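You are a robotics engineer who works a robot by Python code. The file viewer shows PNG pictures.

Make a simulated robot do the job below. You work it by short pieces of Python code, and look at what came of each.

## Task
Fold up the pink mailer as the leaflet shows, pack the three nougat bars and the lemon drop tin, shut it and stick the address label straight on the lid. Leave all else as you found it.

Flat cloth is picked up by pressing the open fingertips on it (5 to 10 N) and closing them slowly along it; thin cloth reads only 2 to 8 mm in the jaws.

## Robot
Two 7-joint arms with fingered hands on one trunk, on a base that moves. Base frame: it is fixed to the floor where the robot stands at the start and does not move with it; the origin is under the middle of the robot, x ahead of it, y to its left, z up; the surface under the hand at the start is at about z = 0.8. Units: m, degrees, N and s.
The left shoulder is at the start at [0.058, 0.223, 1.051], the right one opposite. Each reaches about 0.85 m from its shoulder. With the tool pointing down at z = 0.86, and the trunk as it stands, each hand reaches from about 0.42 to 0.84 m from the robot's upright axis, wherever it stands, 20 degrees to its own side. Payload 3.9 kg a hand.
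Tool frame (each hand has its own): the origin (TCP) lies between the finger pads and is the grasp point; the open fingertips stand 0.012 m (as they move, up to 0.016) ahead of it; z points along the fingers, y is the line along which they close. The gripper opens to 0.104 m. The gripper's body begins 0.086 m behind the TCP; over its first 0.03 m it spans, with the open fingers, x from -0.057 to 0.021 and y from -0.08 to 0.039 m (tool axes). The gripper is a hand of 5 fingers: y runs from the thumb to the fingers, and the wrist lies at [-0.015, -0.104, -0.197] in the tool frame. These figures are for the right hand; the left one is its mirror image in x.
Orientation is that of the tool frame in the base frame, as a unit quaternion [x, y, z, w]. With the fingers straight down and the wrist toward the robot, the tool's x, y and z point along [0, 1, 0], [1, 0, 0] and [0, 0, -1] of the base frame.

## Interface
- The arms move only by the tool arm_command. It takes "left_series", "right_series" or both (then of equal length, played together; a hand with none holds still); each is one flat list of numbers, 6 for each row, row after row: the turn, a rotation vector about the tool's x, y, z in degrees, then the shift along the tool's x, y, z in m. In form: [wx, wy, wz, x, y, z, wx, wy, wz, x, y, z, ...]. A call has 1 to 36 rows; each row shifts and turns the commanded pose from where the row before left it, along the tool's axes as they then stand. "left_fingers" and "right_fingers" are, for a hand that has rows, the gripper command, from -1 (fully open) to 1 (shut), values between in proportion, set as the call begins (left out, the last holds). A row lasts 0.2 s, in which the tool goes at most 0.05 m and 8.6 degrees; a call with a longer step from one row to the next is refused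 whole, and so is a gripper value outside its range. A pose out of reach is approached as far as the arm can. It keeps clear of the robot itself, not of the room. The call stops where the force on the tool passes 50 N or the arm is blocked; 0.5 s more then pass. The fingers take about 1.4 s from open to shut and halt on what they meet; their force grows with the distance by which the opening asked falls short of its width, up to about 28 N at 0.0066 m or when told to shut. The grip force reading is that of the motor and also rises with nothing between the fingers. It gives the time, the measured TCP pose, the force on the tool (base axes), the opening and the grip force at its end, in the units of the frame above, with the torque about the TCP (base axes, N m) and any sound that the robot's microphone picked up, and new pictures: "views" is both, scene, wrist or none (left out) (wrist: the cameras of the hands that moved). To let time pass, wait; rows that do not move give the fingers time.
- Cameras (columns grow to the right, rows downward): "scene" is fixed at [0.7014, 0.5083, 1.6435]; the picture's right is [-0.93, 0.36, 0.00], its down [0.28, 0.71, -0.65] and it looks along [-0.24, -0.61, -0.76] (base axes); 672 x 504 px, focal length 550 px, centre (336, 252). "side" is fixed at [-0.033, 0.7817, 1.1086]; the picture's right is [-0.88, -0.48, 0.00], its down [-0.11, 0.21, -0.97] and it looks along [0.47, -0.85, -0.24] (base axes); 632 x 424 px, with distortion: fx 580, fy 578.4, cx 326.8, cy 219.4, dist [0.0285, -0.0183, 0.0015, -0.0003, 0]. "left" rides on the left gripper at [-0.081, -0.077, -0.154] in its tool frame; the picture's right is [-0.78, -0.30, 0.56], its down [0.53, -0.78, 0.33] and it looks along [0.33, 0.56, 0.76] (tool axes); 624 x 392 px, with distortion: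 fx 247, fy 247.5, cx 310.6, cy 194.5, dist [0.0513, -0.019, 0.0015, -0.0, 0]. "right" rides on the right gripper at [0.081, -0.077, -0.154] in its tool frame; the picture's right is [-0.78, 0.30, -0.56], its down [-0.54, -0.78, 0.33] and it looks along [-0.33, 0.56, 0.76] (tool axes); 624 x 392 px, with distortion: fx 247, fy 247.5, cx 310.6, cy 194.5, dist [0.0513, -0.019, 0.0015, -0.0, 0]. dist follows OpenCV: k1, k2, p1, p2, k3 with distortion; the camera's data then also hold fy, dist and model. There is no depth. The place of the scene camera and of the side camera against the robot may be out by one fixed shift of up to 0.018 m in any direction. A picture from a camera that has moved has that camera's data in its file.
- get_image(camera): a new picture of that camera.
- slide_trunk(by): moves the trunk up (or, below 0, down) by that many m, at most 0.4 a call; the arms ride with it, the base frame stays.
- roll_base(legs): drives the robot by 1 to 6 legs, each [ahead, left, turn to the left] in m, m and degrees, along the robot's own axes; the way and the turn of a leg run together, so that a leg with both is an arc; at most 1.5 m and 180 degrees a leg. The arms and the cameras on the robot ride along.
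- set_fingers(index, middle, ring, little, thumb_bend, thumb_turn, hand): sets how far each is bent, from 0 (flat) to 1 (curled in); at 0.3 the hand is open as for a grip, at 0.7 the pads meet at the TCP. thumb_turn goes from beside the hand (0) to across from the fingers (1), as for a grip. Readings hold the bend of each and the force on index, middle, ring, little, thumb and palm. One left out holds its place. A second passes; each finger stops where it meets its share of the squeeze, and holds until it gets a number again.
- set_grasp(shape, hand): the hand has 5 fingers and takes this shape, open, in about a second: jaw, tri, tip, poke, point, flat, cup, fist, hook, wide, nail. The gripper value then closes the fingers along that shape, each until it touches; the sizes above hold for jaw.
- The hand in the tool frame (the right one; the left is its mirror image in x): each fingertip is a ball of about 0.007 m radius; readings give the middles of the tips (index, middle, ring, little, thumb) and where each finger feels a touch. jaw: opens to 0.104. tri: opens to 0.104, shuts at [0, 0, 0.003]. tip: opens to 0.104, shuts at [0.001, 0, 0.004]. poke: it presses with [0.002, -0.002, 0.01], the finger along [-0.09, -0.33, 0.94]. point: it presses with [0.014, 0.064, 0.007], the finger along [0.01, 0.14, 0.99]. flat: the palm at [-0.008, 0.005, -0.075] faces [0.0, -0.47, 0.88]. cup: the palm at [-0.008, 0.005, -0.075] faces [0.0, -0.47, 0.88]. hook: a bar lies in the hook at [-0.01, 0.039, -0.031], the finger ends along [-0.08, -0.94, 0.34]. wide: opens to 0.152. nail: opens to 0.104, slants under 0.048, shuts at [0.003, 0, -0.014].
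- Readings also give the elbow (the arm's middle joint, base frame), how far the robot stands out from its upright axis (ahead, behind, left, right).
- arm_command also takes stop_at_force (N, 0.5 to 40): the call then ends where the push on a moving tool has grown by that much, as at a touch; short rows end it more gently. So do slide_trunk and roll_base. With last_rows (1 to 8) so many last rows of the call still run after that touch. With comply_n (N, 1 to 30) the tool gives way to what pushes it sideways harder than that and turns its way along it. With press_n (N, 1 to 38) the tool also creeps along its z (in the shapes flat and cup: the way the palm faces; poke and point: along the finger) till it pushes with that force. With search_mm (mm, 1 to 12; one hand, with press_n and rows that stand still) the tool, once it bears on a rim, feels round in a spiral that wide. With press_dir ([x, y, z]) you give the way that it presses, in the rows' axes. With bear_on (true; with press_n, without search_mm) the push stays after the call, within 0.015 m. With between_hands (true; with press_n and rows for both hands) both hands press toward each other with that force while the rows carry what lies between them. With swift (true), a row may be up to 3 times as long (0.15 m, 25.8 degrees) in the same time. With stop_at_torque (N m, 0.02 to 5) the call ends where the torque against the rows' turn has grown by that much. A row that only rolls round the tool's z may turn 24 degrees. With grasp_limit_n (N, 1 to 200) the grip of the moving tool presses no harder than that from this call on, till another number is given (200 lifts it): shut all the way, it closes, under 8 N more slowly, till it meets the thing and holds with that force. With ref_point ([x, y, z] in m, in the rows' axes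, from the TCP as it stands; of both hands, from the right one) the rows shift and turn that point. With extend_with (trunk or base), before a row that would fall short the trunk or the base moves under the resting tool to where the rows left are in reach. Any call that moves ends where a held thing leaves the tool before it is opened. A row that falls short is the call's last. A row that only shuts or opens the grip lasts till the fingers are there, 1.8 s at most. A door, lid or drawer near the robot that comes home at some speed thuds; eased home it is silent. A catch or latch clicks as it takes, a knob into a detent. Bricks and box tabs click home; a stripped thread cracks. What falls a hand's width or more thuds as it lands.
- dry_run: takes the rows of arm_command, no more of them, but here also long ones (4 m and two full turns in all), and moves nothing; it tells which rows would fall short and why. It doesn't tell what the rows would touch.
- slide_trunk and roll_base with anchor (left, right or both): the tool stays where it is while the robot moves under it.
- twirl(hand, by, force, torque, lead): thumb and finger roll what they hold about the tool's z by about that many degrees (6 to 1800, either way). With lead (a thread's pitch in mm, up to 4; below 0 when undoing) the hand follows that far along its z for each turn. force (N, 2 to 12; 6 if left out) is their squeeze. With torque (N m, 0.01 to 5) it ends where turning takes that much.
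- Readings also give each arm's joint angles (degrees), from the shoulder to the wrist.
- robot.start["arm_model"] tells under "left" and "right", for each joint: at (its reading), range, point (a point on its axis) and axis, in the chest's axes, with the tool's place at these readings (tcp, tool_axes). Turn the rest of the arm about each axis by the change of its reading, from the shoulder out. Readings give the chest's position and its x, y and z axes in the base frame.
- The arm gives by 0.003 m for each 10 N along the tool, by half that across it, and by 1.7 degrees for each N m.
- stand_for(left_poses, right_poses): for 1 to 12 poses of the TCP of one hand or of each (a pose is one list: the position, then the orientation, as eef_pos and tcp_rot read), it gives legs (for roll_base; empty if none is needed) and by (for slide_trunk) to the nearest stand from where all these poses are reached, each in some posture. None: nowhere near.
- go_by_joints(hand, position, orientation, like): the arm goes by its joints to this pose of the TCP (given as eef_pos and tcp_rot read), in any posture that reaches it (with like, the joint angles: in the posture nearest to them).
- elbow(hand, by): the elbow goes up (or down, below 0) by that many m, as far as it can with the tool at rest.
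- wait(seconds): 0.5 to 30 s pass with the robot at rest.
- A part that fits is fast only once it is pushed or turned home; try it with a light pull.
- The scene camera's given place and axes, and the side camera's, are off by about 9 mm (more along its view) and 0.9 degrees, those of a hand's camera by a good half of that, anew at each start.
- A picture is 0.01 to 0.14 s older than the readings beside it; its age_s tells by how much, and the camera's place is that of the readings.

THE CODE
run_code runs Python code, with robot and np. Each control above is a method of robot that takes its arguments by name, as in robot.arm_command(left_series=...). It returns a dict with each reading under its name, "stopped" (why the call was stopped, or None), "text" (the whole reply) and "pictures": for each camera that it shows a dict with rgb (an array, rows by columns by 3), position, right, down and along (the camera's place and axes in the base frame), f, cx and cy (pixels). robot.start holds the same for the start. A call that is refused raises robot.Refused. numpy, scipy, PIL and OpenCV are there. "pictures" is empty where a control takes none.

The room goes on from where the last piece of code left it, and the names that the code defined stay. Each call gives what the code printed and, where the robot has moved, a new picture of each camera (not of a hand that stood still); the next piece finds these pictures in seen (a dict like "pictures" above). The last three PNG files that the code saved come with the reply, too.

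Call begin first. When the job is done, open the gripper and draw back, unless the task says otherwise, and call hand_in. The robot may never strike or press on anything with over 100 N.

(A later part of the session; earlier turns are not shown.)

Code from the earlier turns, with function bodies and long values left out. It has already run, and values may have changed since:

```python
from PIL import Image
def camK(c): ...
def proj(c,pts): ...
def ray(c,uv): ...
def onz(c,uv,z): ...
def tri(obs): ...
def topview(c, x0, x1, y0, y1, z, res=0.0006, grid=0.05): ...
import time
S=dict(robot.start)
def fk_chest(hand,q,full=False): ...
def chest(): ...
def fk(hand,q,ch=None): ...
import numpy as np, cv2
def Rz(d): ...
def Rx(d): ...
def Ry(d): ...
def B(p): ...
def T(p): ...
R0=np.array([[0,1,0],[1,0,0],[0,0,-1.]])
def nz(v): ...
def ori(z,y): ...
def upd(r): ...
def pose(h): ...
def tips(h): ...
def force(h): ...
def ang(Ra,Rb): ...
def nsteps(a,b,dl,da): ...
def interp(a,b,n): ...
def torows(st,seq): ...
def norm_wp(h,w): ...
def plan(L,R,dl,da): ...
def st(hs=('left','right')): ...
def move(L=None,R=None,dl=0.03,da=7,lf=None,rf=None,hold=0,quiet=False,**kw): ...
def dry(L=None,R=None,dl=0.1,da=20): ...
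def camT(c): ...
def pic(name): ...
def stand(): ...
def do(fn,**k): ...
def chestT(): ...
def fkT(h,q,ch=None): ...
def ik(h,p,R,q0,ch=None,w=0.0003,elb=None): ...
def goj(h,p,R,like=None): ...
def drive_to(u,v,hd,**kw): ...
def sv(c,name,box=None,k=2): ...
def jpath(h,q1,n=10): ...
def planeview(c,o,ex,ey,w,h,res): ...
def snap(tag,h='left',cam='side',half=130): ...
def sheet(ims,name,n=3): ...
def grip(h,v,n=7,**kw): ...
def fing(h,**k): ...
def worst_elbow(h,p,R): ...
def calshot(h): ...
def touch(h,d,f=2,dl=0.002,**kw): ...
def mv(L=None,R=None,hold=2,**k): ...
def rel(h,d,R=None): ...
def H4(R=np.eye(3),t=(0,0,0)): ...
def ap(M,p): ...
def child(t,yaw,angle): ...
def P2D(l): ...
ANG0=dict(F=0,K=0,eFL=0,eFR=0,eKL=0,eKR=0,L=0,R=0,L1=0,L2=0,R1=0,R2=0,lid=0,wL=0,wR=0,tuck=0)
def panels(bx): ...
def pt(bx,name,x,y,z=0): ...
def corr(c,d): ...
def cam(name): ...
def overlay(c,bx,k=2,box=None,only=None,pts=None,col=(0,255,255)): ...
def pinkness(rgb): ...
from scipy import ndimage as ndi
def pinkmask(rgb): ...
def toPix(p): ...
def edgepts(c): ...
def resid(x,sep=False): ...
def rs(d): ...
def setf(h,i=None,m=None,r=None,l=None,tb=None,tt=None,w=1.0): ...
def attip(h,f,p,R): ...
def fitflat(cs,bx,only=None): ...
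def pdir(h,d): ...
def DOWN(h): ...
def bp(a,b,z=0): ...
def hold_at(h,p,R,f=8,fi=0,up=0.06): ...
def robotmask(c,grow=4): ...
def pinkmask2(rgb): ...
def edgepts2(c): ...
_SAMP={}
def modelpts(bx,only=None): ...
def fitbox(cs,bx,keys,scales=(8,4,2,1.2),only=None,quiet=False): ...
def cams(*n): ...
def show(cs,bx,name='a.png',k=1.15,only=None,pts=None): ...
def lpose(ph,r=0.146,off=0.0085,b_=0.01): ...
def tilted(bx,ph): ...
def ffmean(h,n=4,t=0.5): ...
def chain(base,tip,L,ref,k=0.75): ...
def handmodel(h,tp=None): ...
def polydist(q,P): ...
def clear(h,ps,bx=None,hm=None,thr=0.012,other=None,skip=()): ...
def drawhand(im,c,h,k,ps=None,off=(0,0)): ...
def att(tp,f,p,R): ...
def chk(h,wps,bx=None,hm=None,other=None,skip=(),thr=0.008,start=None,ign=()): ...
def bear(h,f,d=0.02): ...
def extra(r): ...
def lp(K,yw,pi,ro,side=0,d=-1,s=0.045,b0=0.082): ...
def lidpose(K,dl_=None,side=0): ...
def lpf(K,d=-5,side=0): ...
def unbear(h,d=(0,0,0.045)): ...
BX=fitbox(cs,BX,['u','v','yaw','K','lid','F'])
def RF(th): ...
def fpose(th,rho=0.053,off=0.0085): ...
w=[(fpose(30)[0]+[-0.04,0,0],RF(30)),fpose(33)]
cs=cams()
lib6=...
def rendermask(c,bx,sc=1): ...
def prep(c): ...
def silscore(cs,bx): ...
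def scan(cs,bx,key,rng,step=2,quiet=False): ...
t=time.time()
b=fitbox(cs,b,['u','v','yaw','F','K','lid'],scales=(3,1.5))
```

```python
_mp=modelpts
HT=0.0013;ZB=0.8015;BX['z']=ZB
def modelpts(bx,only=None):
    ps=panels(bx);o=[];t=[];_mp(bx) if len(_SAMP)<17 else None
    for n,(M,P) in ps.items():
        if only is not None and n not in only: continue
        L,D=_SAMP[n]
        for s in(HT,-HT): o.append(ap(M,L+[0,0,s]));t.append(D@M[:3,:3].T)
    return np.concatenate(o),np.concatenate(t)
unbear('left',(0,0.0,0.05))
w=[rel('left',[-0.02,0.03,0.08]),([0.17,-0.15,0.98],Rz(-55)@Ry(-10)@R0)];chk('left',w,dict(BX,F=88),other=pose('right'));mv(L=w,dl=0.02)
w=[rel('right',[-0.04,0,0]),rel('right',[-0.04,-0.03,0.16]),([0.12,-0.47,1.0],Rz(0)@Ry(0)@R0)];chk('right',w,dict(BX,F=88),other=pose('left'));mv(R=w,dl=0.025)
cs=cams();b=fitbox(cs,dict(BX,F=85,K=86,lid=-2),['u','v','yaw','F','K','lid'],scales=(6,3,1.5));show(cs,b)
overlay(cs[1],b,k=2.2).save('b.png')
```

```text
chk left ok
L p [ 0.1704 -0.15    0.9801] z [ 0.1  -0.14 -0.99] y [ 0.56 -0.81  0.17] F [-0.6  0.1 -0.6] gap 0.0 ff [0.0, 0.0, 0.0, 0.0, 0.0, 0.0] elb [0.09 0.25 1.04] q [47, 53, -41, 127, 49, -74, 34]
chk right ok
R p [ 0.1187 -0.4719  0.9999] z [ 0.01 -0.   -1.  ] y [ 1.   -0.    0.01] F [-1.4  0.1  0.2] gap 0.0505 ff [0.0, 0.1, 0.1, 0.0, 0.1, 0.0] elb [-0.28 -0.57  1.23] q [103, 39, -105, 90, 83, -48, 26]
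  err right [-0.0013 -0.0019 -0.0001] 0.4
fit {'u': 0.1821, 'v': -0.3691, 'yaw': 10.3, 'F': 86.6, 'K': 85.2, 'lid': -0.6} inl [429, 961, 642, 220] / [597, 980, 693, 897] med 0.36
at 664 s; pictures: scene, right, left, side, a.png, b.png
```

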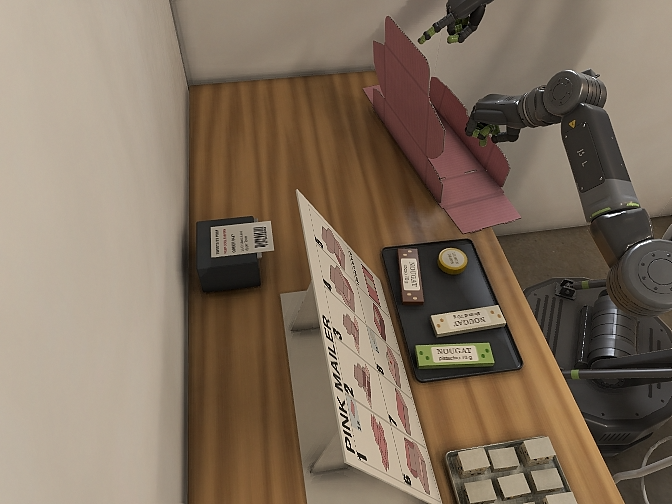

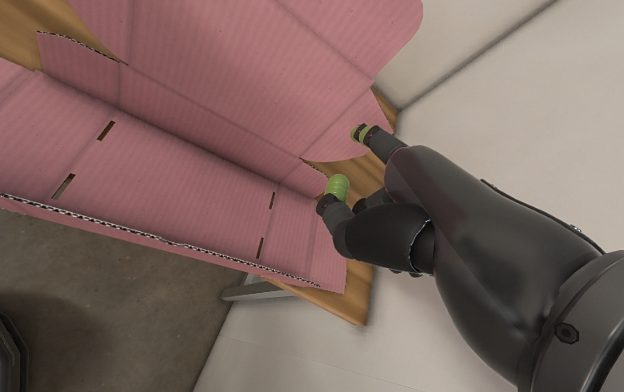

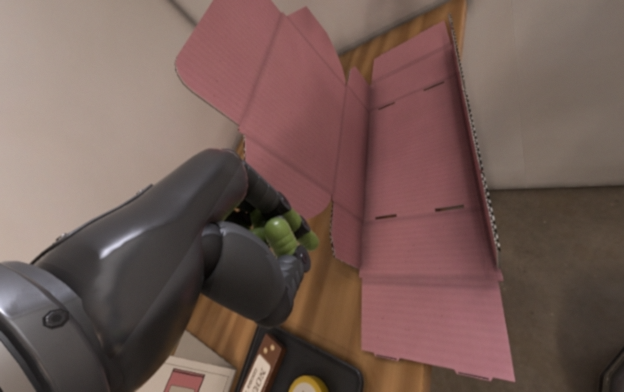

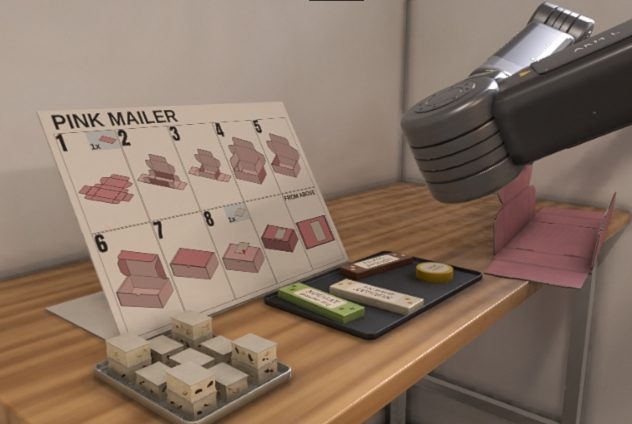

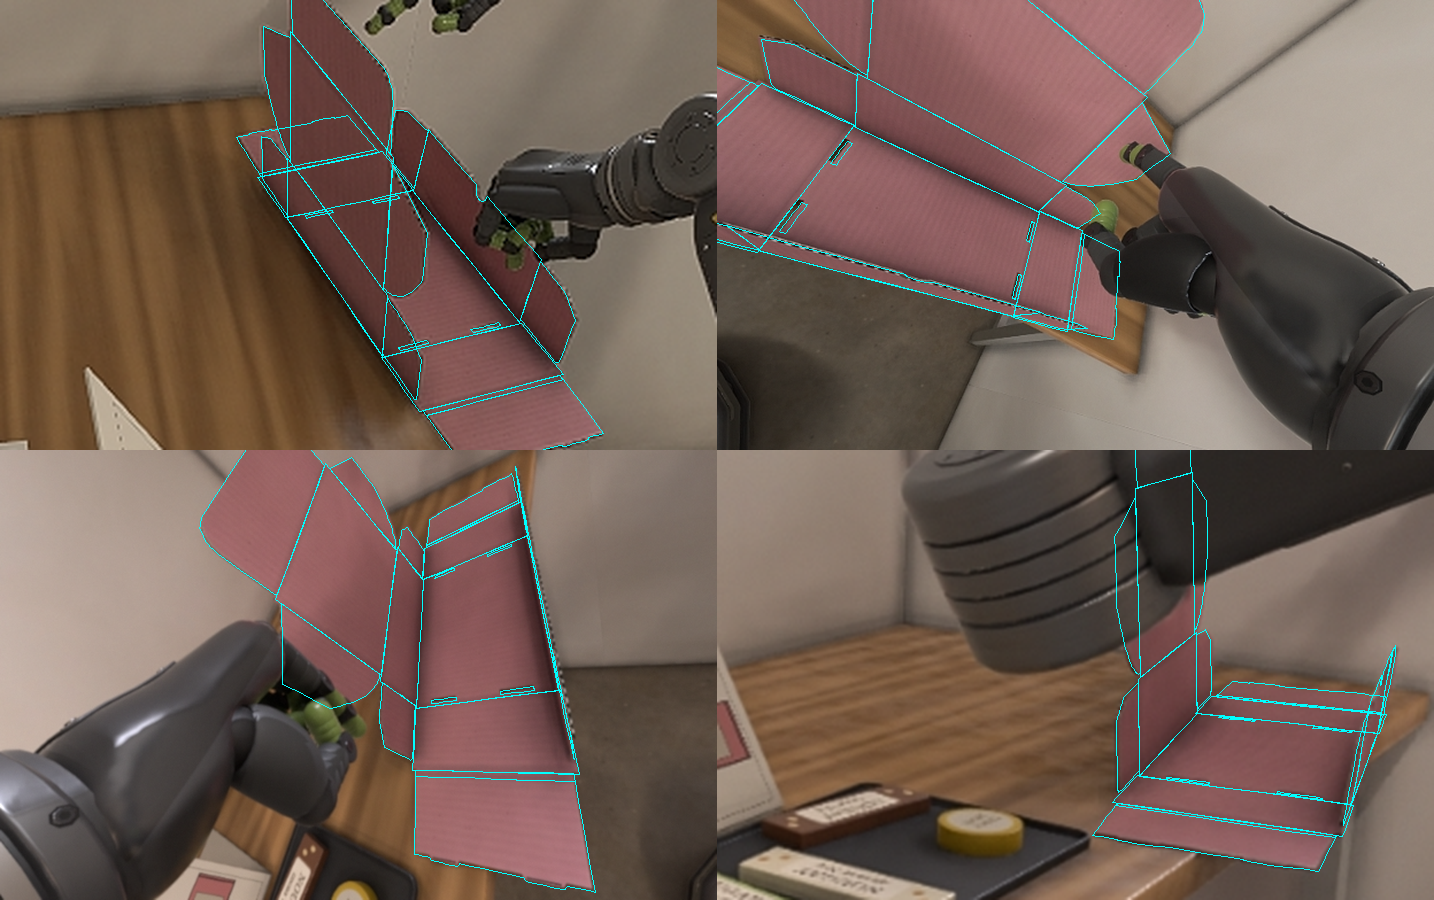

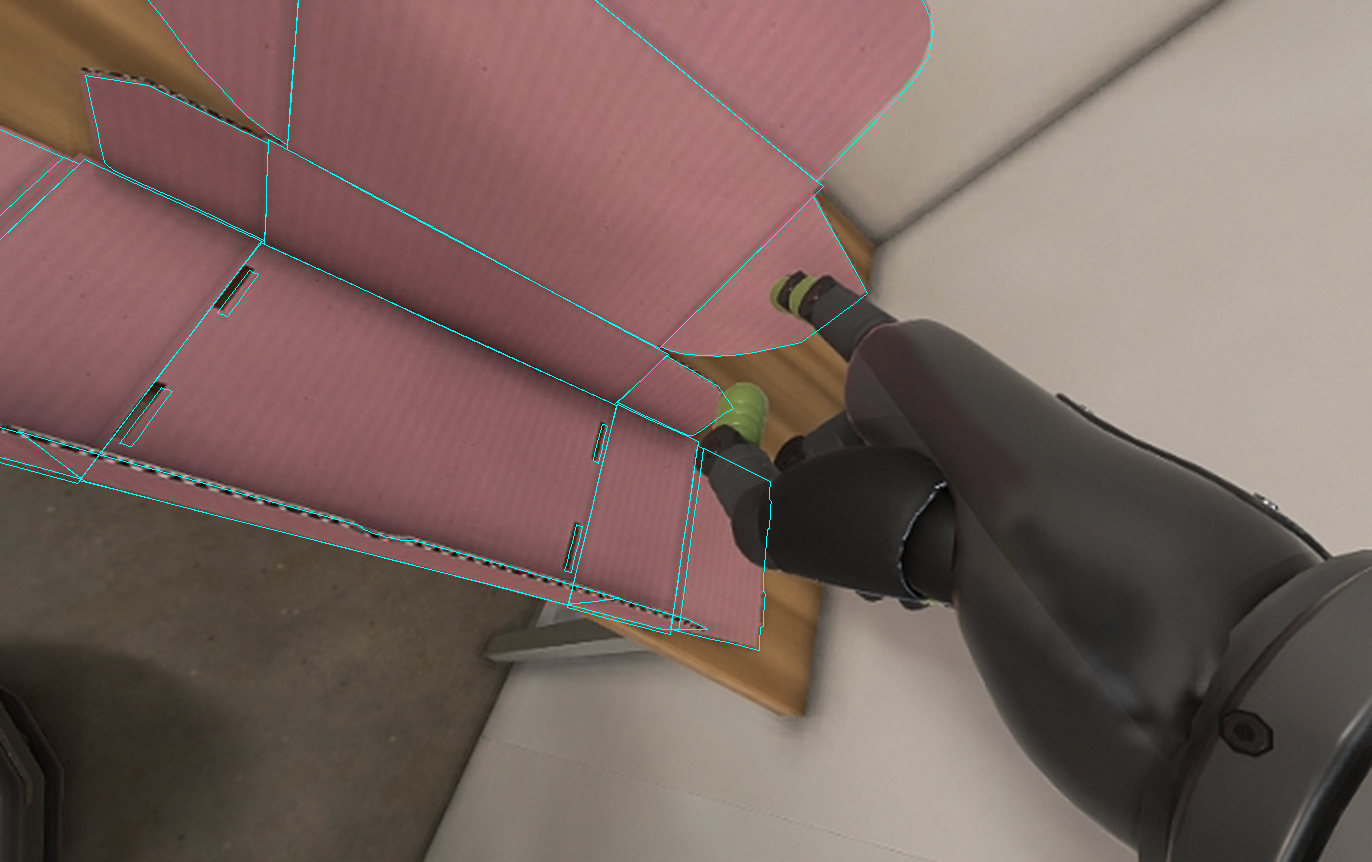

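```python
BX=b
QL=Rz(-76)@Rx(4)@R0
w=[attip('left',0,bp(0.008,0.05,0.12),QL),attip('left',0,bp(0.008,0.035,0.02),QL)]
chk('left',w,BX,other=pose('right'));print(clear('left',attip('left',0,bp(0.008,0.035,0.009),QL),dict(BX,F=132),thr=0.02,skip=('table','base')))
w2=[attip('right',0,bp(-0.16,-0.05,0.17),Rz(0)@Ry(-20)@R0),(fpose(70)[0]+[-0.03,0,0],RF(70)),fpose(70)];chk('right',w2,BX,other=w[-1])
```

```text
chk left ok
[(10, 'thumbB', 'F'), (12, 'thumbP', 'F'), (17, 'thumbD', 'F'), (18, 'indexP', 'F')]
chk right ok
at 664 s; pictures: none, as the robot has not moved
```

```python
mv(R=w2[:1],dl=0.03,quiet=True);mv(L=w,dl=0.02,quiet=True);bear('left',16)
cs=cams();BX=fitbox(cs,BX,['u','v','yaw'],scales=(3,1.5))
mv(R=[(fpose(70)[0]+[-0.03,0,0],RF(70)),fpose(70)],dl=0.02,quiet=True)
for t0,t1 in((75,100),(104,115),(118,129)):
    mv(R=[fpose(t,rho=0.056) for t in np.linspace(t0,t1,4)],dl=0.005,quiet=True);print(t1,force('right').round(1),S['right_finger forces'],force('left').round(1),S['left_finger forces'])
cs=cams();b=fitbox(cs,dict(BX,F=128),['F'],scales=(15,8,3,1.5));show(cs,b)
for i in range(3): print(ffmean('right',2,1.5),force('right').round(1),S['left_finger forces'])
b=fitbox(cams(),b,['F'],scales=(8,3,1.5))
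for t in(122,114,106,98,90,80):
    mv(R=fpose(t,rho=0.056),dl=0.005,quiet=True);print(t,S['right_finger forces'][0])
cs=cams();b=fitbox(cs,scan(cs,BX,'F',(80,110)),['F'],scales=(4,1.5));show(cs,b,'b.png')
```

```text
STOPPED stopped in row 10 (left hand): the force on the tool changed by as much as was asked; the commanded pose now lies on the row's line, as far along as the tool got
L p [ 0.1862 -0.3353  0.812 ] z [ 0.07 -0.   -1.  ] y [ 0.24 -0.97  0.02] F [ 3.1 -5.  12.3] gap 0.0 ff [13.3, 0.0, 0.1, 0.1, 0.1, 0.1] elb [0.08 0.06 0.99] q [52, 19, -59, 78, 46, -57, 1]
  err left [ 0.0023 -0.0033 -0.0031] 0.9
fit {'u': 0.1826, 'v': -0.3688, 'yaw': 10.4} inl [544, 803, 824, 274] / [774, 822, 1245, 917] med 0.45
100 [-0.6  0.5  0.3] [0.5, 0.1, 0.0, 0.1, 0.0, 0.1] [ 2.6 -5.5 15.7] [15.4, 0.0, 0.1, 0.1, 0.1, 0.0]
115 [-2.2 -1.   0.7] [2.9, 0.0, 0.0, 0.0, 0.0, 0.1] [ 1.7 -2.4 15.1] [15.4, 0.0, 0.0, 0.0, 0.1, 0.1]
129 [-2.5  0.2  2.4] [3.3, 0.0, 0.0, 0.0, 0.0, 0.0] [ 2.8 -5.  15.4] [14.9, 0.1, 0.1, 0.0, 0.0, 0.1]
fit {'F': 111.4} inl [442, 352, 567, 274] / [693, 376, 907, 886] med 0.5
[3.5  0.05 0.05 0.05 0.05 0.1 ] [-3.6 -1.7  1. ] [15.2, 0.1, 0.0, 0.1, 0.1, 0.0]
[3.4  0.05 0.   0.05 0.   0.  ] [-3.7  1.4  1.4] [15.5, 0.0, 0.0, 0.1, 0.0, 0.0]
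[2.75 0.05 0.05 0.05 0.05 0.05] [-1.6 -1.2  1.8] [16.3, 0.0, 0.1, 0.1, 0.0, 0.0]
fit {'F': 106.8} inl [476, 373, 567, 262] / [709, 399, 824, 864] med 0.55
122 2.0
114 1.5
106 0.3
98 0.0
90 0.1
80 0.0
scan F 104.0 contrast 2560
fit {'F': 102.7} inl [629, 449, 1059, 252] / [832, 509, 1507, 880] med 0.59
at 701 s; pictures: scene, right, left, side, a.png, b.png
```

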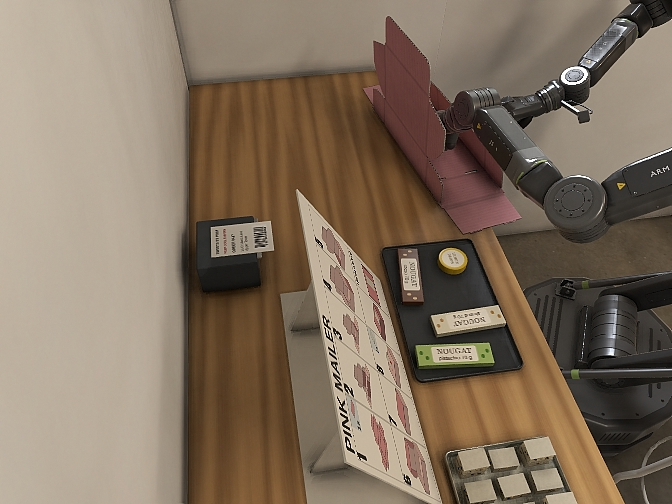

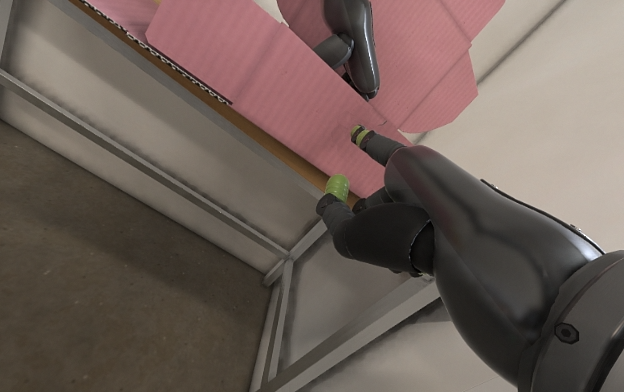

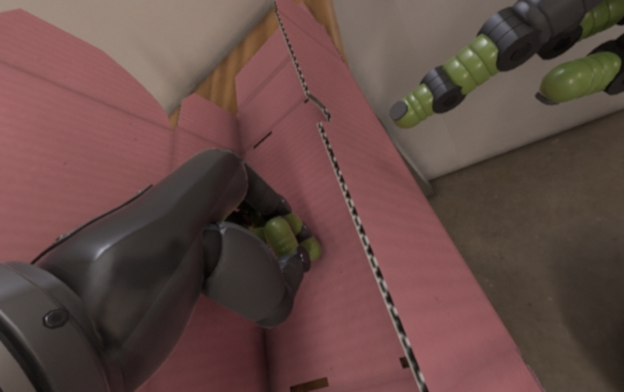

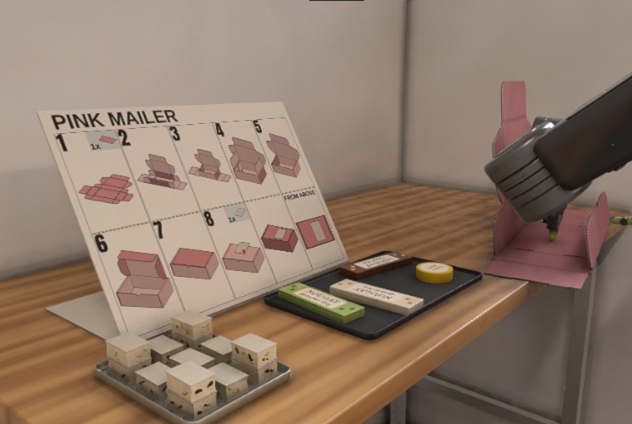

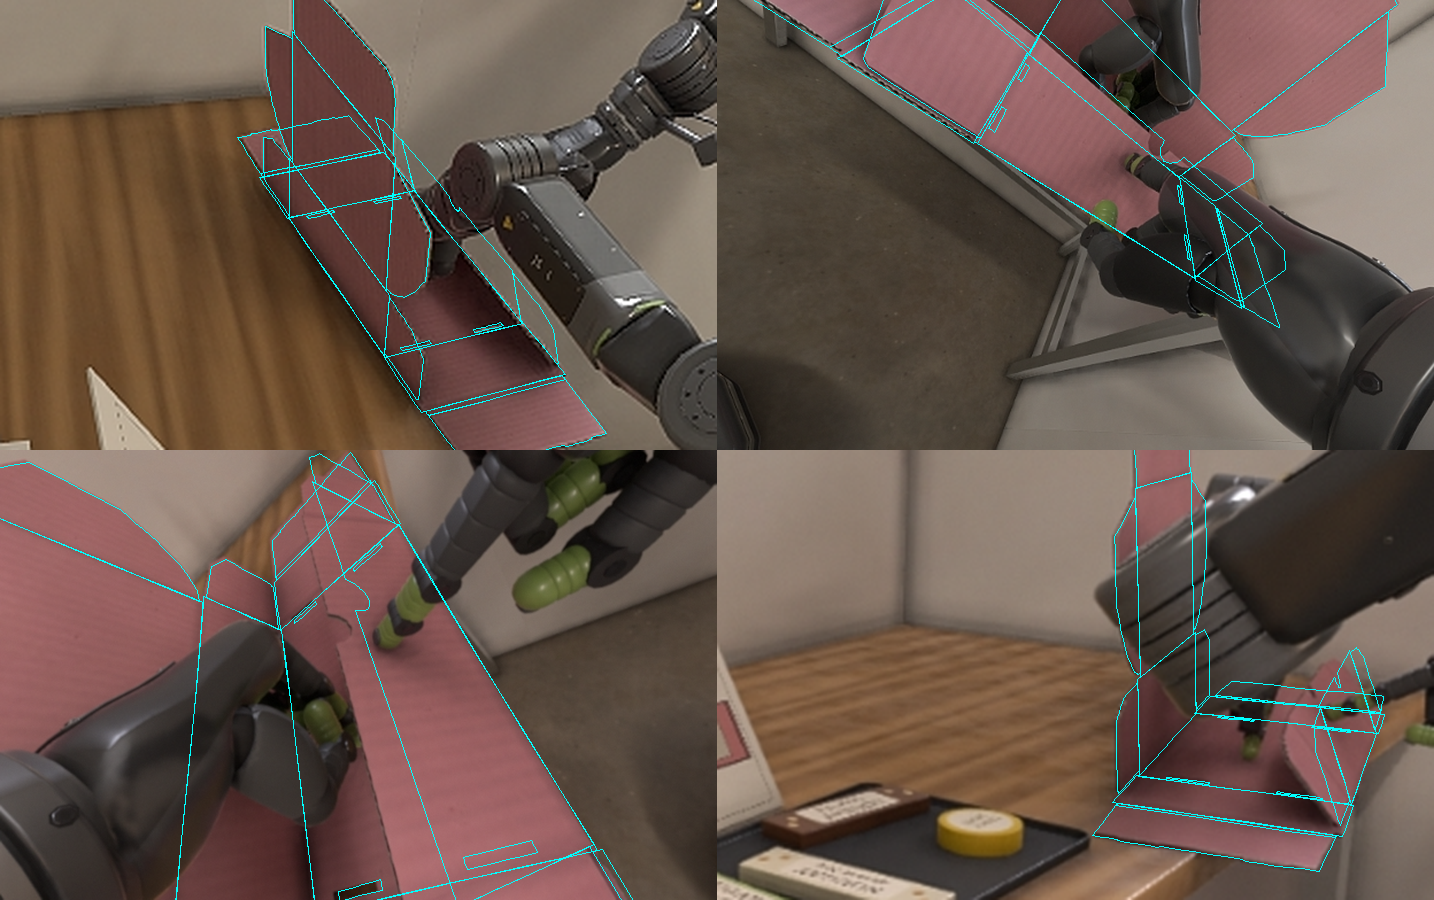

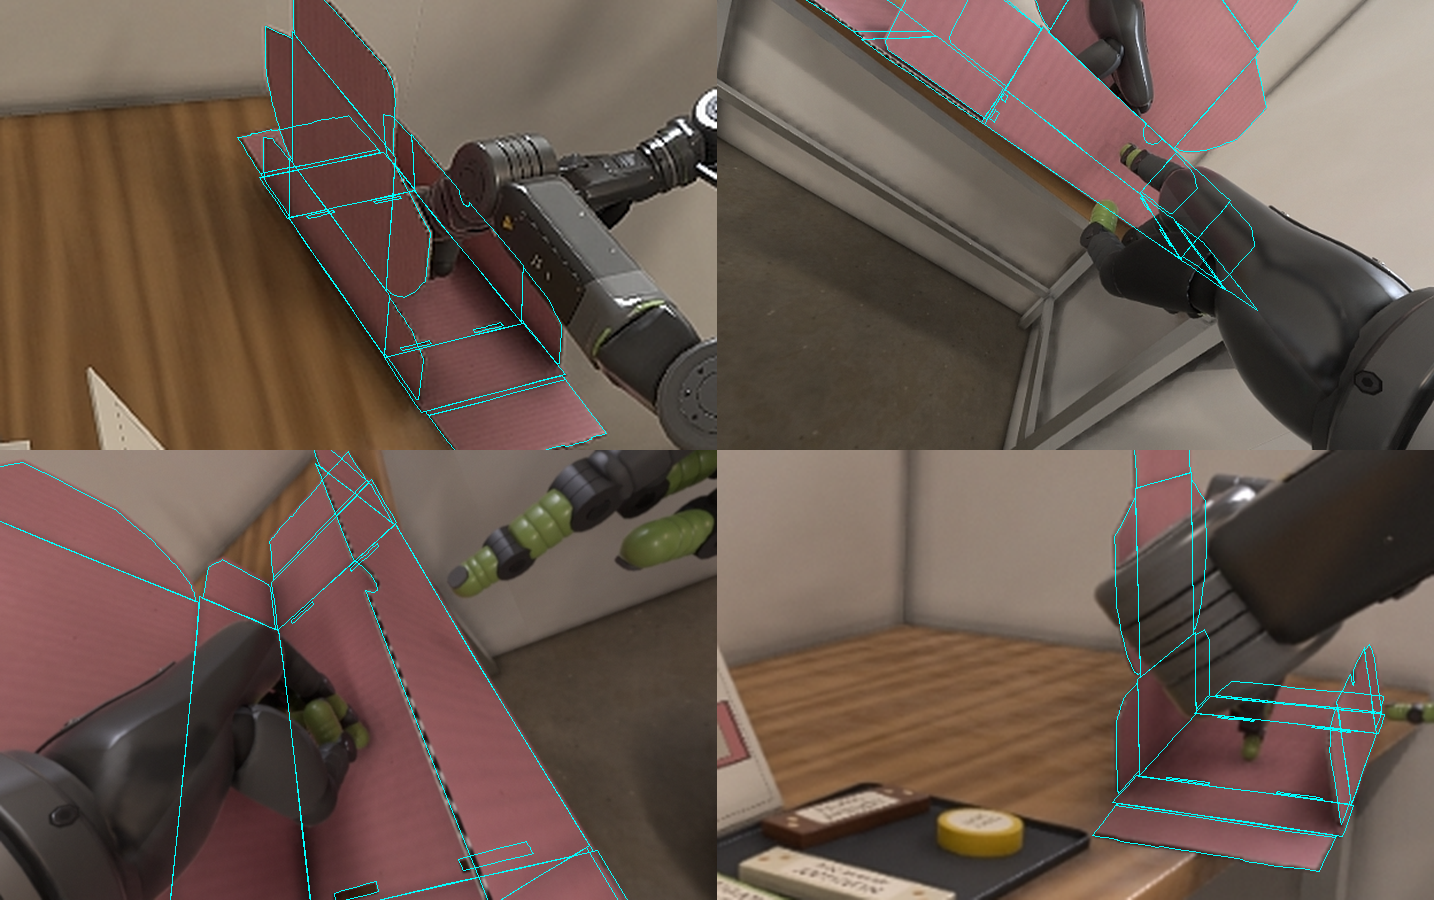

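```python
BX=b
mv(R=rel('right',[-0.04,-0.03,0.06]),dl=0.02)
do('set_grasp',shape='poke',hand='right');do('wait',seconds=1.5)
QR=Rz(10)@Ry(5)@R0
def fin(th,h=0.066): return attip('right',0,pt(dict(BX,F=th),'F',h,0.065,0.0085),QR)
w=[attip('right',0,bp(-0.11,-0.075,0.13),QR),attip('right',0,bp(-0.035,-0.07,0.12),QR),attip('right',0,bp(-0.035,-0.066,0.068),QR)]
chk('right',w,BX,other=pose('left'),thr=0.006)
chk('right',[fin(100),fin(82)],[dict(BX,F=100),dict(BX,F=82)],other=pose('left'),start=w[-1],thr=0.006,ign=('indexD',))
QH=Rz(10)@R0
for a_ in(0.0,0.01,0.02):print(a_,clear('right',attip('right',0,bp(a_,-0.06,0.009),QH),dict(BX,F=92,K=92),other=pose('left'),skip=('table','base'),thr=0.02))
```

```text
R p [-0.0252 -0.4149  0.8435] z [ 0.5   0.04 -0.87] y [0.86 0.07 0.5 ] F [ 0.3 -1.3  0.1] gap 0.0509 ff [0.1, 0.0, 0.0, 0.0, 0.0, 0.0] elb [-0.46 -0.57  1.08] q [49, 66, -88, 121, -26, -24, 90]
  err right [-0.0006 -0.0011 -0.0019] 0.0
chk right ok
chk right ok
0.0 [(14, 'thumbB', 'F'), (17, 'thumbP', 'F')]
0.01 []
0.02 [(16, 'indexP', 'K'), (17, 'indexM', 'K'), (17, 'middleP', 'K'), (18, 'middleM', 'K')]
at 706 s; pictures: scene, right, side
```

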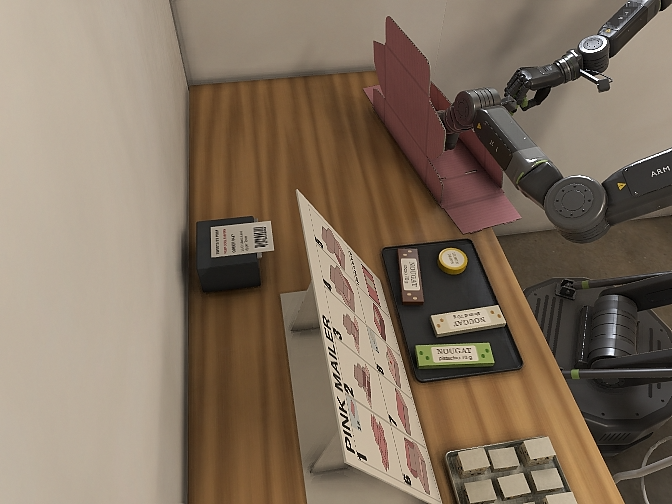

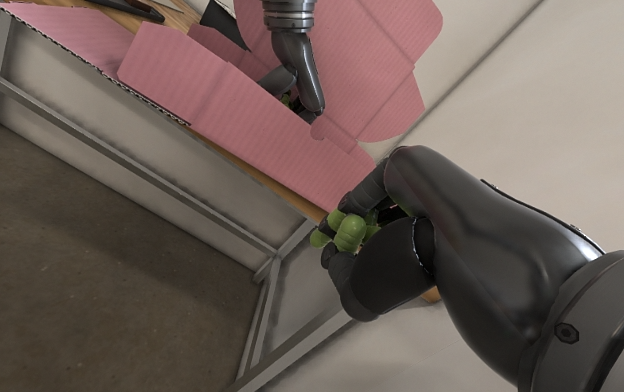

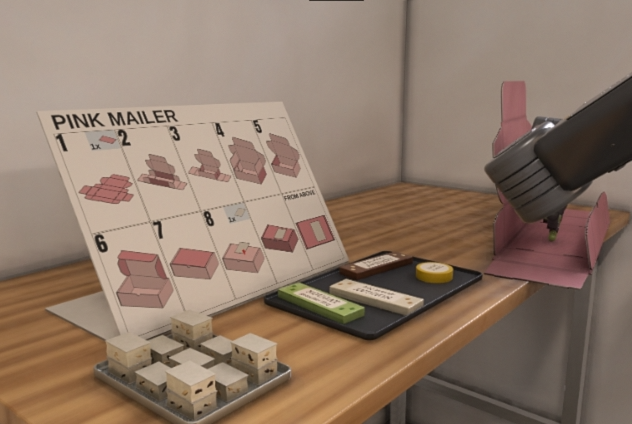

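```python
mv(R=w,dl=0.02)
mv(R=[fin(100),fin(84)],dl=0.004);print(S['right_finger forces'])
mv(R=[fin(104)],dl=0.006,quiet=True)
cs=cams();b=fitbox(cs,scan(cs,BX,'F',(80,106)),['F'],scales=(4,1.5));show(cs,b)
```

```text
R p [ 0.1621 -0.441   0.8732] z [-0.08 -0.02 -1.  ] y [ 0.98  0.17 -0.08] F [0.7 0.1 0.6] gap 0.0 ff [0.0, 0.1, 0.0, 0.0, 0.1, 0.0] elb [-0.19 -0.52  1.2 ] q [98, 22, -122, 71, 103, -32, 6]
  err right [0.0014 0.0022 0.0006] 0.2
R p [ 0.1199 -0.4483  0.8706] z [-0.08 -0.02 -1.  ] y [ 0.98  0.17 -0.08] F [ 0.8  0.3 -0.1] gap 0.0 ff [0.4, 0.0, 0.0, 0.1, 0.2, 0.0] elb [-0.23 -0.54  1.22] q [100, 29, -124, 82, 95, -30, 13]
[0.4, 0.0, 0.0, 0.1, 0.2, 0.0]
scan F 104.0 contrast 620
fit {'F': 102.7} inl [604, 529, 748, 264] / [868, 1174, 1402, 877] med 0.79
at 715 s; pictures: scene, right, side, a.png
```

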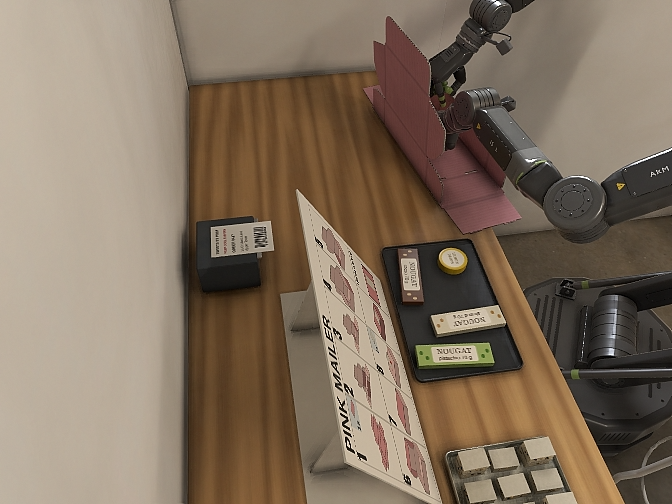

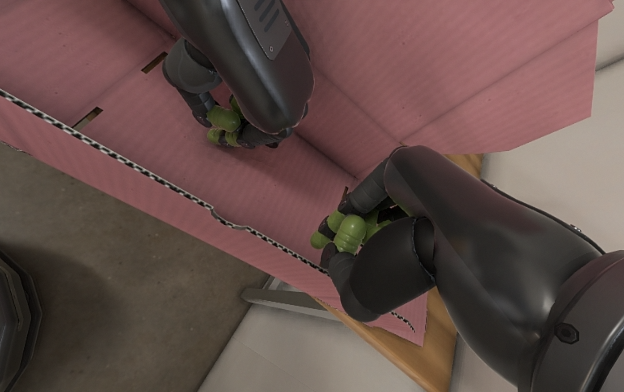

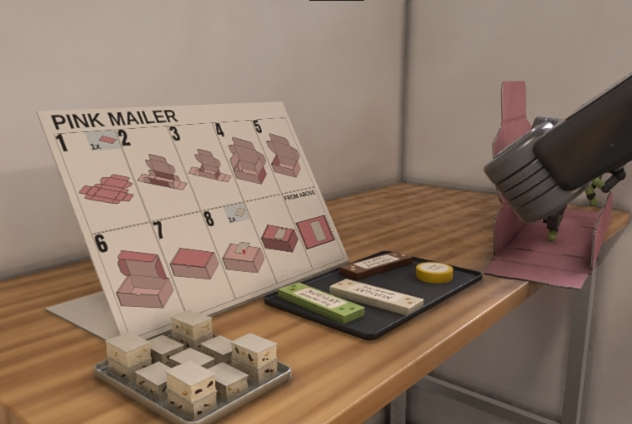

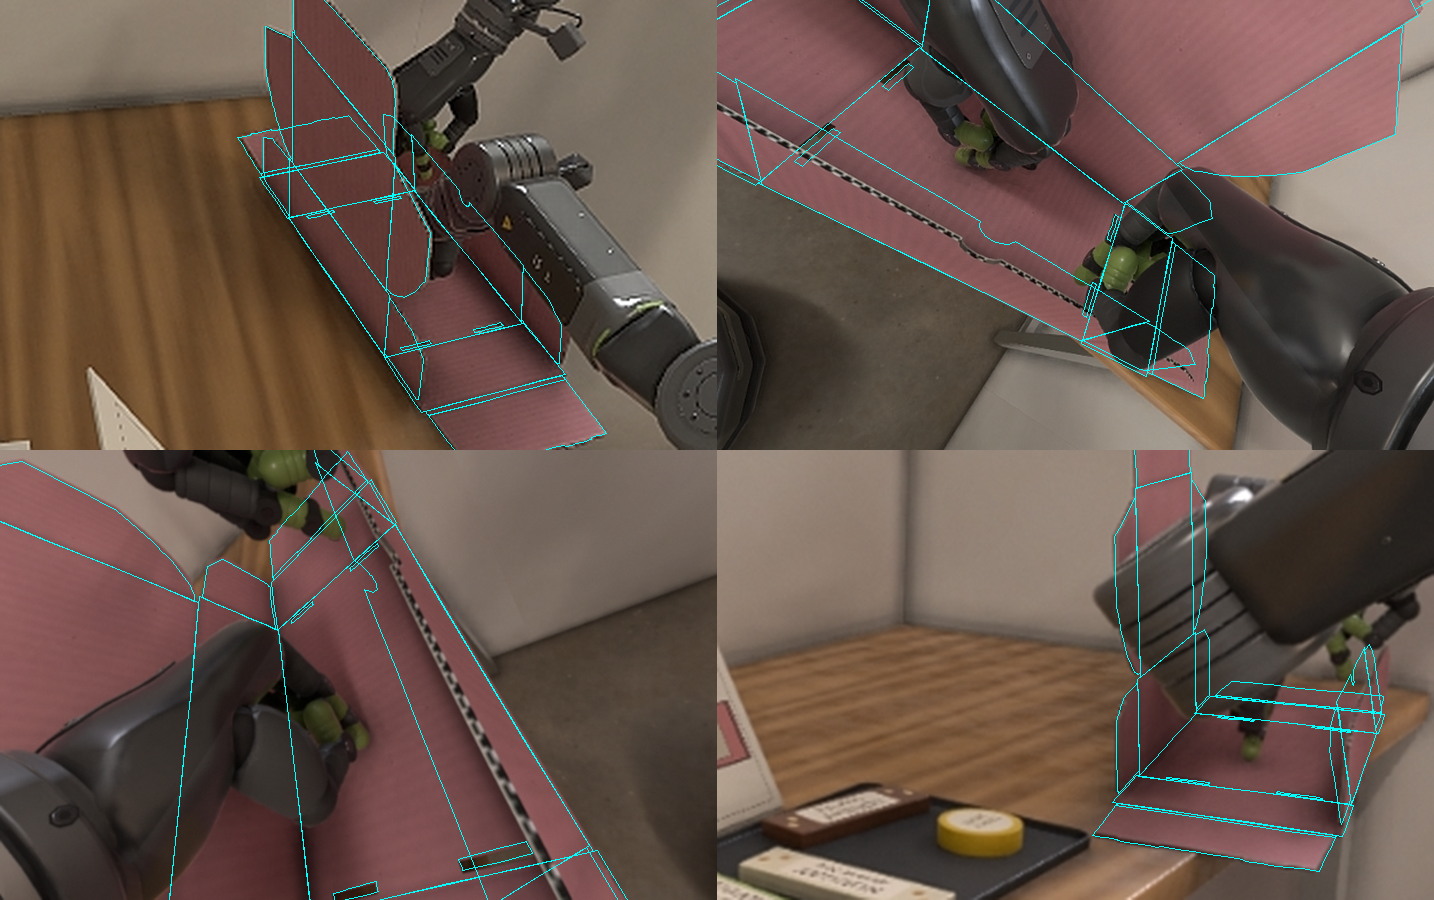

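```python
lib7=r'''
def gprep(c):
    if 'gx' not in c:
        f=np.log(c['rgb'].astype(np.float32)+12);f=cv2.GaussianBlur(f,(0,0),1.0)
        c['gx']=cv2.Sobel(f,cv2.CV_32F,1,0,ksize=3)/8;c['gy']=cv2.Sobel(f,cv2.CV_32F,0,1,ksize=3)/8
        prep(c);c['near']=ndi.binary_dilation(ndi.binary_opening(c['pm'],iterations=2),iterations=7)
        g=c['rgb'].astype(float)+1;rb=((g[...,0]<g[...,1]*1.3)&(g.max(2)<100))|((g[...,1]>g[...,0])&(g[...,1]>g[...,2]*1.3))
        c['rob']=ndi.binary_opening(rb,iterations=5)
    return c
def visible(c,pts,ps,own):
    o=np.ones(len(pts),bool);p=np.array(c['position'])
    for n,(M,P) in ps.items():
        a=(p-M[:3,3])@M[:3,:3];q=(pts-M[:3,3])@M[:3,:3]
        cross=(a[2]*q[:,2]<0)&(np.abs(q[:,2])>0.004)
        if not cross.any(): continue
        t=a[2]/(a[2]-q[cross,2]);x=a+(q[cross]-a)*t[:,None];x[:,2]=0
        hit=polydist(x,P)<-0.0007;idx=np.nonzero(cross)[0][hit];o[idx]=False
    return o
def edgescore(cs,bx,names):
    ps=panels(bx);Pm,Tm=_mp(bx,names);tot=0
    for c in cs:
        gprep(c);uv=proj(c,Pm);H,W=c['pm'].shape
        ok=(uv[:,0]>3)&(uv[:,1]>3)&(uv[:,0]<W-4)&(uv[:,1]<H-4)
        if ok.sum()<2: continue
        P_,T_,uv=Pm[ok],Tm[ok],uv[ok];vis=visible(c,P_,ps,names);P_,T_,uv=P_[vis],T_[vis],uv[vis]
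        if len(uv)<2: continue
        t=proj(c,P_+T_*0.001)-uv;ln=np.linalg.norm(t,axis=1);t/=ln[:,None]+1e-9;n=np.c_[-t[:,1],t[:,0]];best=0
        for s in(HT,0,-HT):
            nn=np.concatenate([np.tile(ps[k][0][:3,2],(len(_SAMP[k][0]),1)) for k in ps if k in names])[ok][vis]
            u2=proj(c,P_+nn*s);x=np.clip(u2[:,0],0,W-1).round().astype(int);y=np.clip(u2[:,1],0,H-1).round().astype(int)
            g=np.linalg.norm(c['gx'][y,x]*n[:,:1]+c['gy'][y,x]*n[:,1:],axis=1)
            best=best+np.minimum(g,0.12)*c['near'][y,x]*~c['rob'][y,x]
        tot+=((best/3-0.008)*np.minimum(ln,1.5)).sum()
    return tot
KIDS=dict(F=['F','eFL','eFR'],K=['K','eKL','eKR','lid','wL','wR','tuck'],lid=['lid','wL','wR','tuck'],L=['L','L1','L2'],R=['R','R1','R2'],L1=['L1','L2'],R1=['R1','R2'])
def escan(cs,bx,key,rng,step=1.5,quiet=False,names=None):
    names=names or KIDS.get(key,[key] if key in ANG0 else list(_SAMP))
    xs=np.arange(rng[0],rng[1]+1e-9,step);s=np.array([edgescore(cs,dict(bx,**{key:x}),names) for x in xs]);i=int(np.argmax(s));x=xs[i]
    if 0<i<len(s)-1: x+=step*0.5*(s[i-1]-s[i+1])/(s[i-1]-2*s[i]+s[i+1]-1e-9)
    far=np.abs(np.arange(len(s))-i)*step>(6 if key in ANG0 else 3*step)
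    if not quiet: print('escan',key,round(float(x),4 if key in 'uvz' else 1),'peak',round(s[i],1),'next',round(s[far].max(),1) if far.any() else None,'med',round(np.median(s),1))
    return dict(bx,**{key:float(x)})
'''
open('lib7.py','w').write(lib7);exec(lib7)
t=time.time();b=escan(cs,BX,'F',(75,115));b=escan(cs,b,'K',(75,100));print(time.time()-t);show(cs,b)
```

```text
escan F 91.9 peak 42.9 next 29.1 med 26.3
escan K 85.6 peak 56.0 next 22.1 med 22.4
1.1354191303253174
at 715 s; pictures: a.png
```

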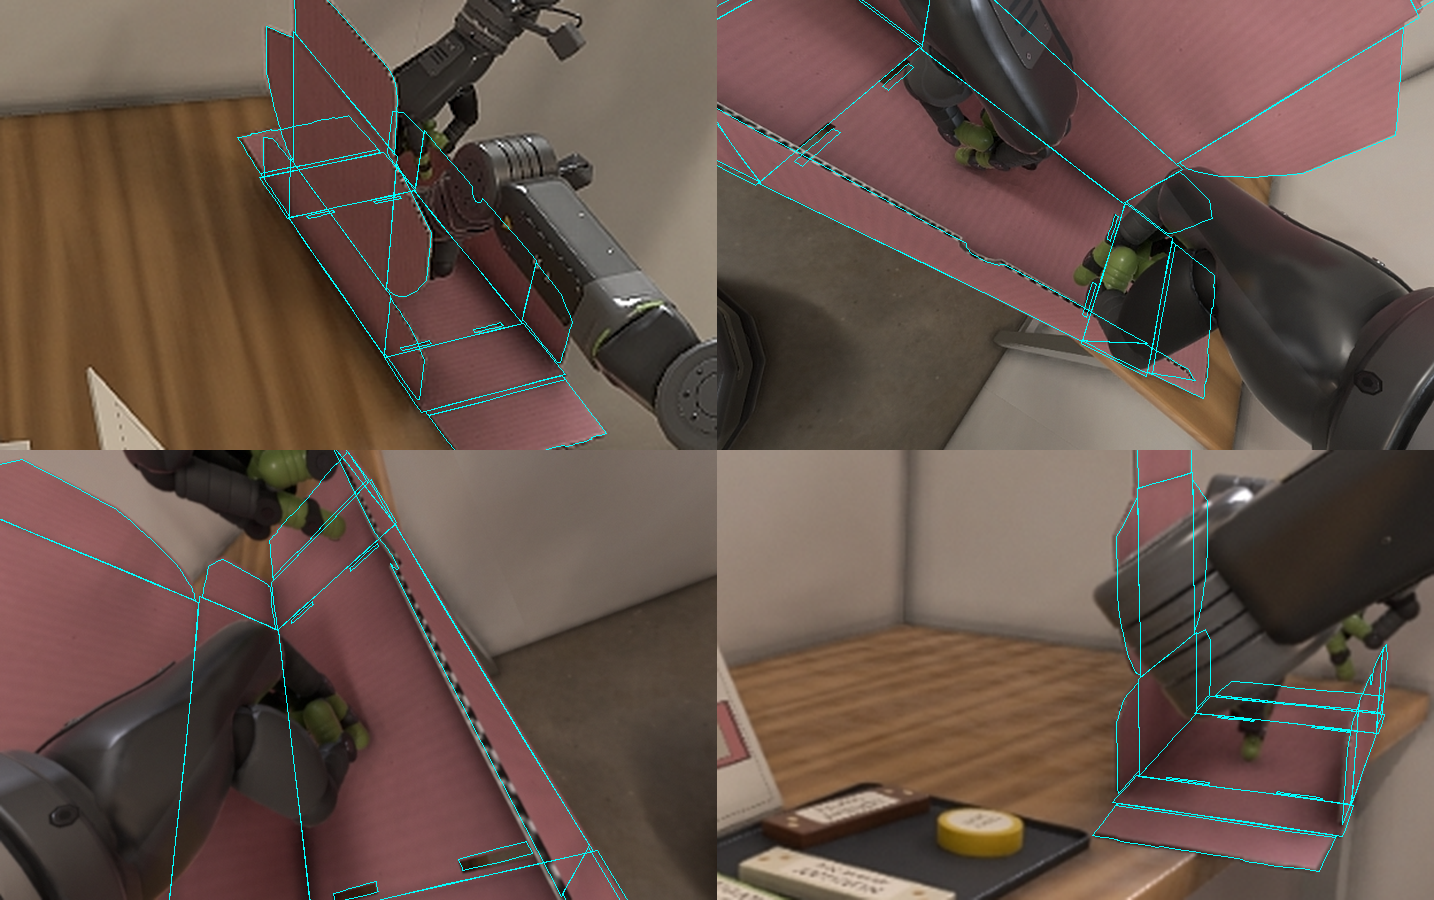

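```python
BX=b
w=[attip('right',0,bp(-0.01,-0.065,0.07),QH),attip('right',0,bp(0.008,-0.062,0.02),QH)];chk('right',w,BX,other=pose('left'));mv(R=w,dl=0.015,quiet=True);bear('right',12)
unbear('left',(0,0.0,0.05))
w=[rel('left',[-0.01,0.02,0.07]),([0.13,-0.13,0.96],Rz(-45)@Ry(-5)@R0)];chk('left',w,BX,other=pose('right'));mv(L=w,dl=0.02)
do('set_grasp',shape='point',hand='left');setf('left',i=0.0,w=1.5);TPL=np.array(S['left_fingertips'])
cs=cams();BX=fitbox(cs,BX,['u','v','yaw'],scales=(3,1.5))
def earpose(e,ph,yw,pi=0,ro=0,rho=0.052,h=0.04,hand='left',off=0.0088):
    s=1 if e in('eFL','eKR') else -1
    R=Rz(BX['yaw']+yw)@Ry(pi)@Rx(ro)@R0
    return attip(hand,0,pt(dict(BX,**{e:ph}),e,rho,s*h,-off),R)
def eFLp(ph): return earpose('eFL',ph,np.interp(ph,[0,130],[-35,-75]))
def eKLp(ph): return earpose('eKL',ph,np.interp(ph,[0,60,130],[-100,-100,-97]),pi=-5)
phs=list(range(0,131,13))
p0=eFLp(-15);w=[(p0[0]+[0,0,0.09],p0[1]),p0];chk('left',w,BX,other=pose('right'))
chk('left',[eFLp(p) for p in phs],[dict(BX,eFL=p) for p in phs],other=pose('right'),start=p0,ign=('indexD',),thr=0.006)
p1=eKLp(-15);chk('left',[eKLp(p) for p in phs],[dict(BX,eFL=95,eKL=p) for p in phs],other=pose('right'),start=p1,ign=('indexD',),thr=0.006)
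```

```text
chk right ok
STOPPED stopped in row 11 (right hand): the force on the tool changed by as much as was asked; the commanded pose now lies on the row's line, as far along as the tool got
R p [ 0.205  -0.4289  0.8127] z [ 0.01  0.01 -1.  ] y [0.99 0.17 0.01] F [ 1.4  0.3 11.6] gap 0.0 ff [11.8, 0.0, 0.0, 0.0, 0.0, 0.0] elb [-0.17 -0.48  1.14] q [84, 16, -114, 56, 99, -27, 0]
  err right [ 0.0026  0.0003 -0.0017] 0.6
chk left ok
L p [ 0.129  -0.1297  0.9594] z [ 0.06 -0.06 -1.  ] y [ 0.71 -0.7   0.09] F [ 0.5 -0.5  0.2] gap 0.0 ff [0.1, 0.0, 0.0, 0.0, 0.0, 0.1] elb [0.08 0.24 1.03] q [43, 50, -42, 135, 39, -87, 48]
left bend [0.0, 1.0, 1.0, 1.0, 1.0, 0.87] [[-0.0118, 0.0973, -0.0272], [0.0097, -0.0073, -0.0567], [0.0254, -0.0093, -0.0617], [0.0369, -0.0097, -0.0669], [-0.0182, 0.0326, -0.0279]]
fit {'u': 0.1839, 'v': -0.3681, 'yaw': 10.5} inl [497, 814, 750, 165] / [668, 1132, 789, 803] med 0.64
chk left ok
chk left ok
 wp 0 ik 0.0 elb  [(3, 'indexM', 'eKL')]
chk left see above
at 733 s; pictures: scene, right, left, side
```

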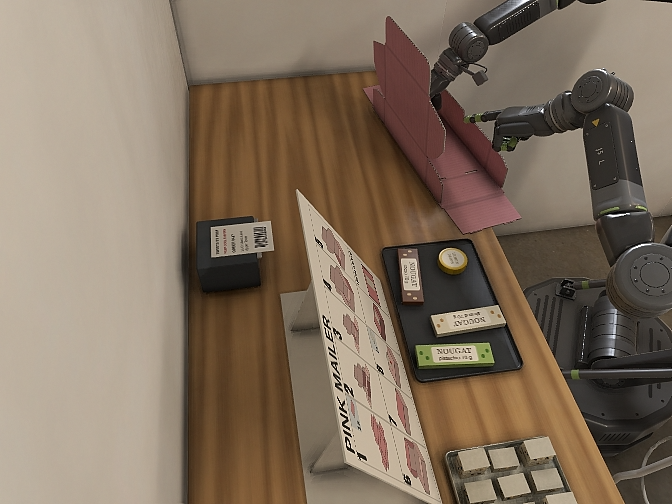

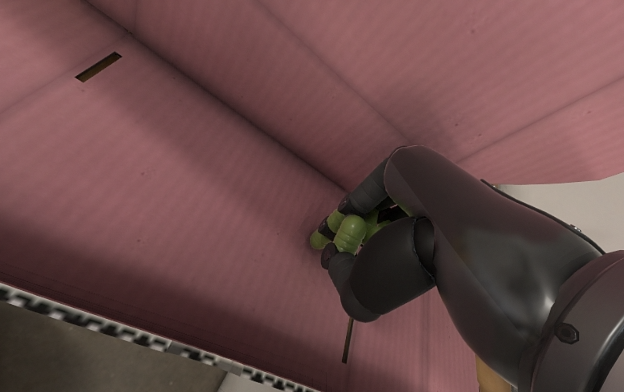

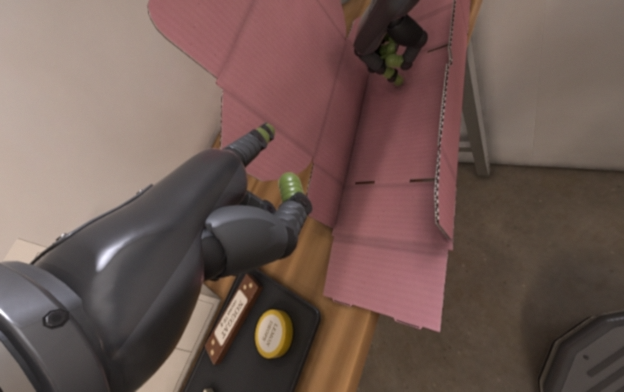

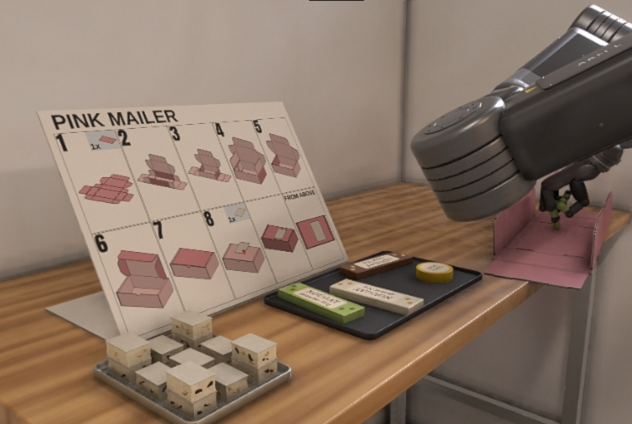

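```python
mv(L=w,dl=0.02)
for t0,t1 in((-5,45),(55,90),(98,125)):
    mv(L=[eFLp(t) for t in np.linspace(t0,t1,6)],dl=0.006,quiet=True);print(t1,force('left').round(1),S['left_finger forces'],force('right').round(1))
    cs=cams();b=escan(cs,BX,'eFL',(t1-25,t1+20),2);b=escan(cs,b,'F',(82,105))
show(cs,b,'a.png')
do('wait',seconds=3)
mv(L=[eFLp(t) for t in np.linspace(120,65,6)],dl=0.008,quiet=True)
cs=cams();b=escan(cs,BX,'eFL',(70,120),2);b=escan(cs,b,'F',(82,105));show(cs,b,'b.png')
```

```text
L p [-0.0266 -0.1724  0.8148] z [ 0.  0. -1.] y [ 0.91 -0.41 -0.  ] F [ 0.9  0.4 -1. ] gap 0.0503 ff [0.0, 0.0, 0.0, 0.0, 0.1, 0.0] elb [0.12 0.07 1.06] q [69, 23, -111, 132, 22, -102, 119]
45 [-0.9  0.8  1.7] [1.8, 0.0, 0.0, 0.1, 0.1, 0.1] [ 4.1  0.4 12. ]
escan eFL 64.0 peak 3.3 next 3.3 med 3.1
escan F 104.5 peak 9.4 next 7.4 med 7.2
90 [-2.9  1.3  0.1] [1.8, 0.0, 0.0, 0.0, 0.0, 0.1] [ 0.2 -0.4 11.8]
escan eFL 75.0 peak 2.3 next 1.8 med 1.8
escan F 95.4 peak 5.1 next 4.5 med 4.3
125 [-1.  -0.4  0. ] [1.1, 0.0, 0.0, 0.1, 0.0, 0.0] [ 1.7  0.1 11.7]
escan eFL 103.9 peak 3.2 next 2.3 med 2.0
escan F 92.2 peak 7.1 next 6.6 med 6.5
escan eFL 103.8 peak 3.1 next 2.5 med 2.1
escan F 88.5 peak 5.0 next 4.5 med 4.5
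at 754 s; pictures: scene, left, side, a.png, b.png
```

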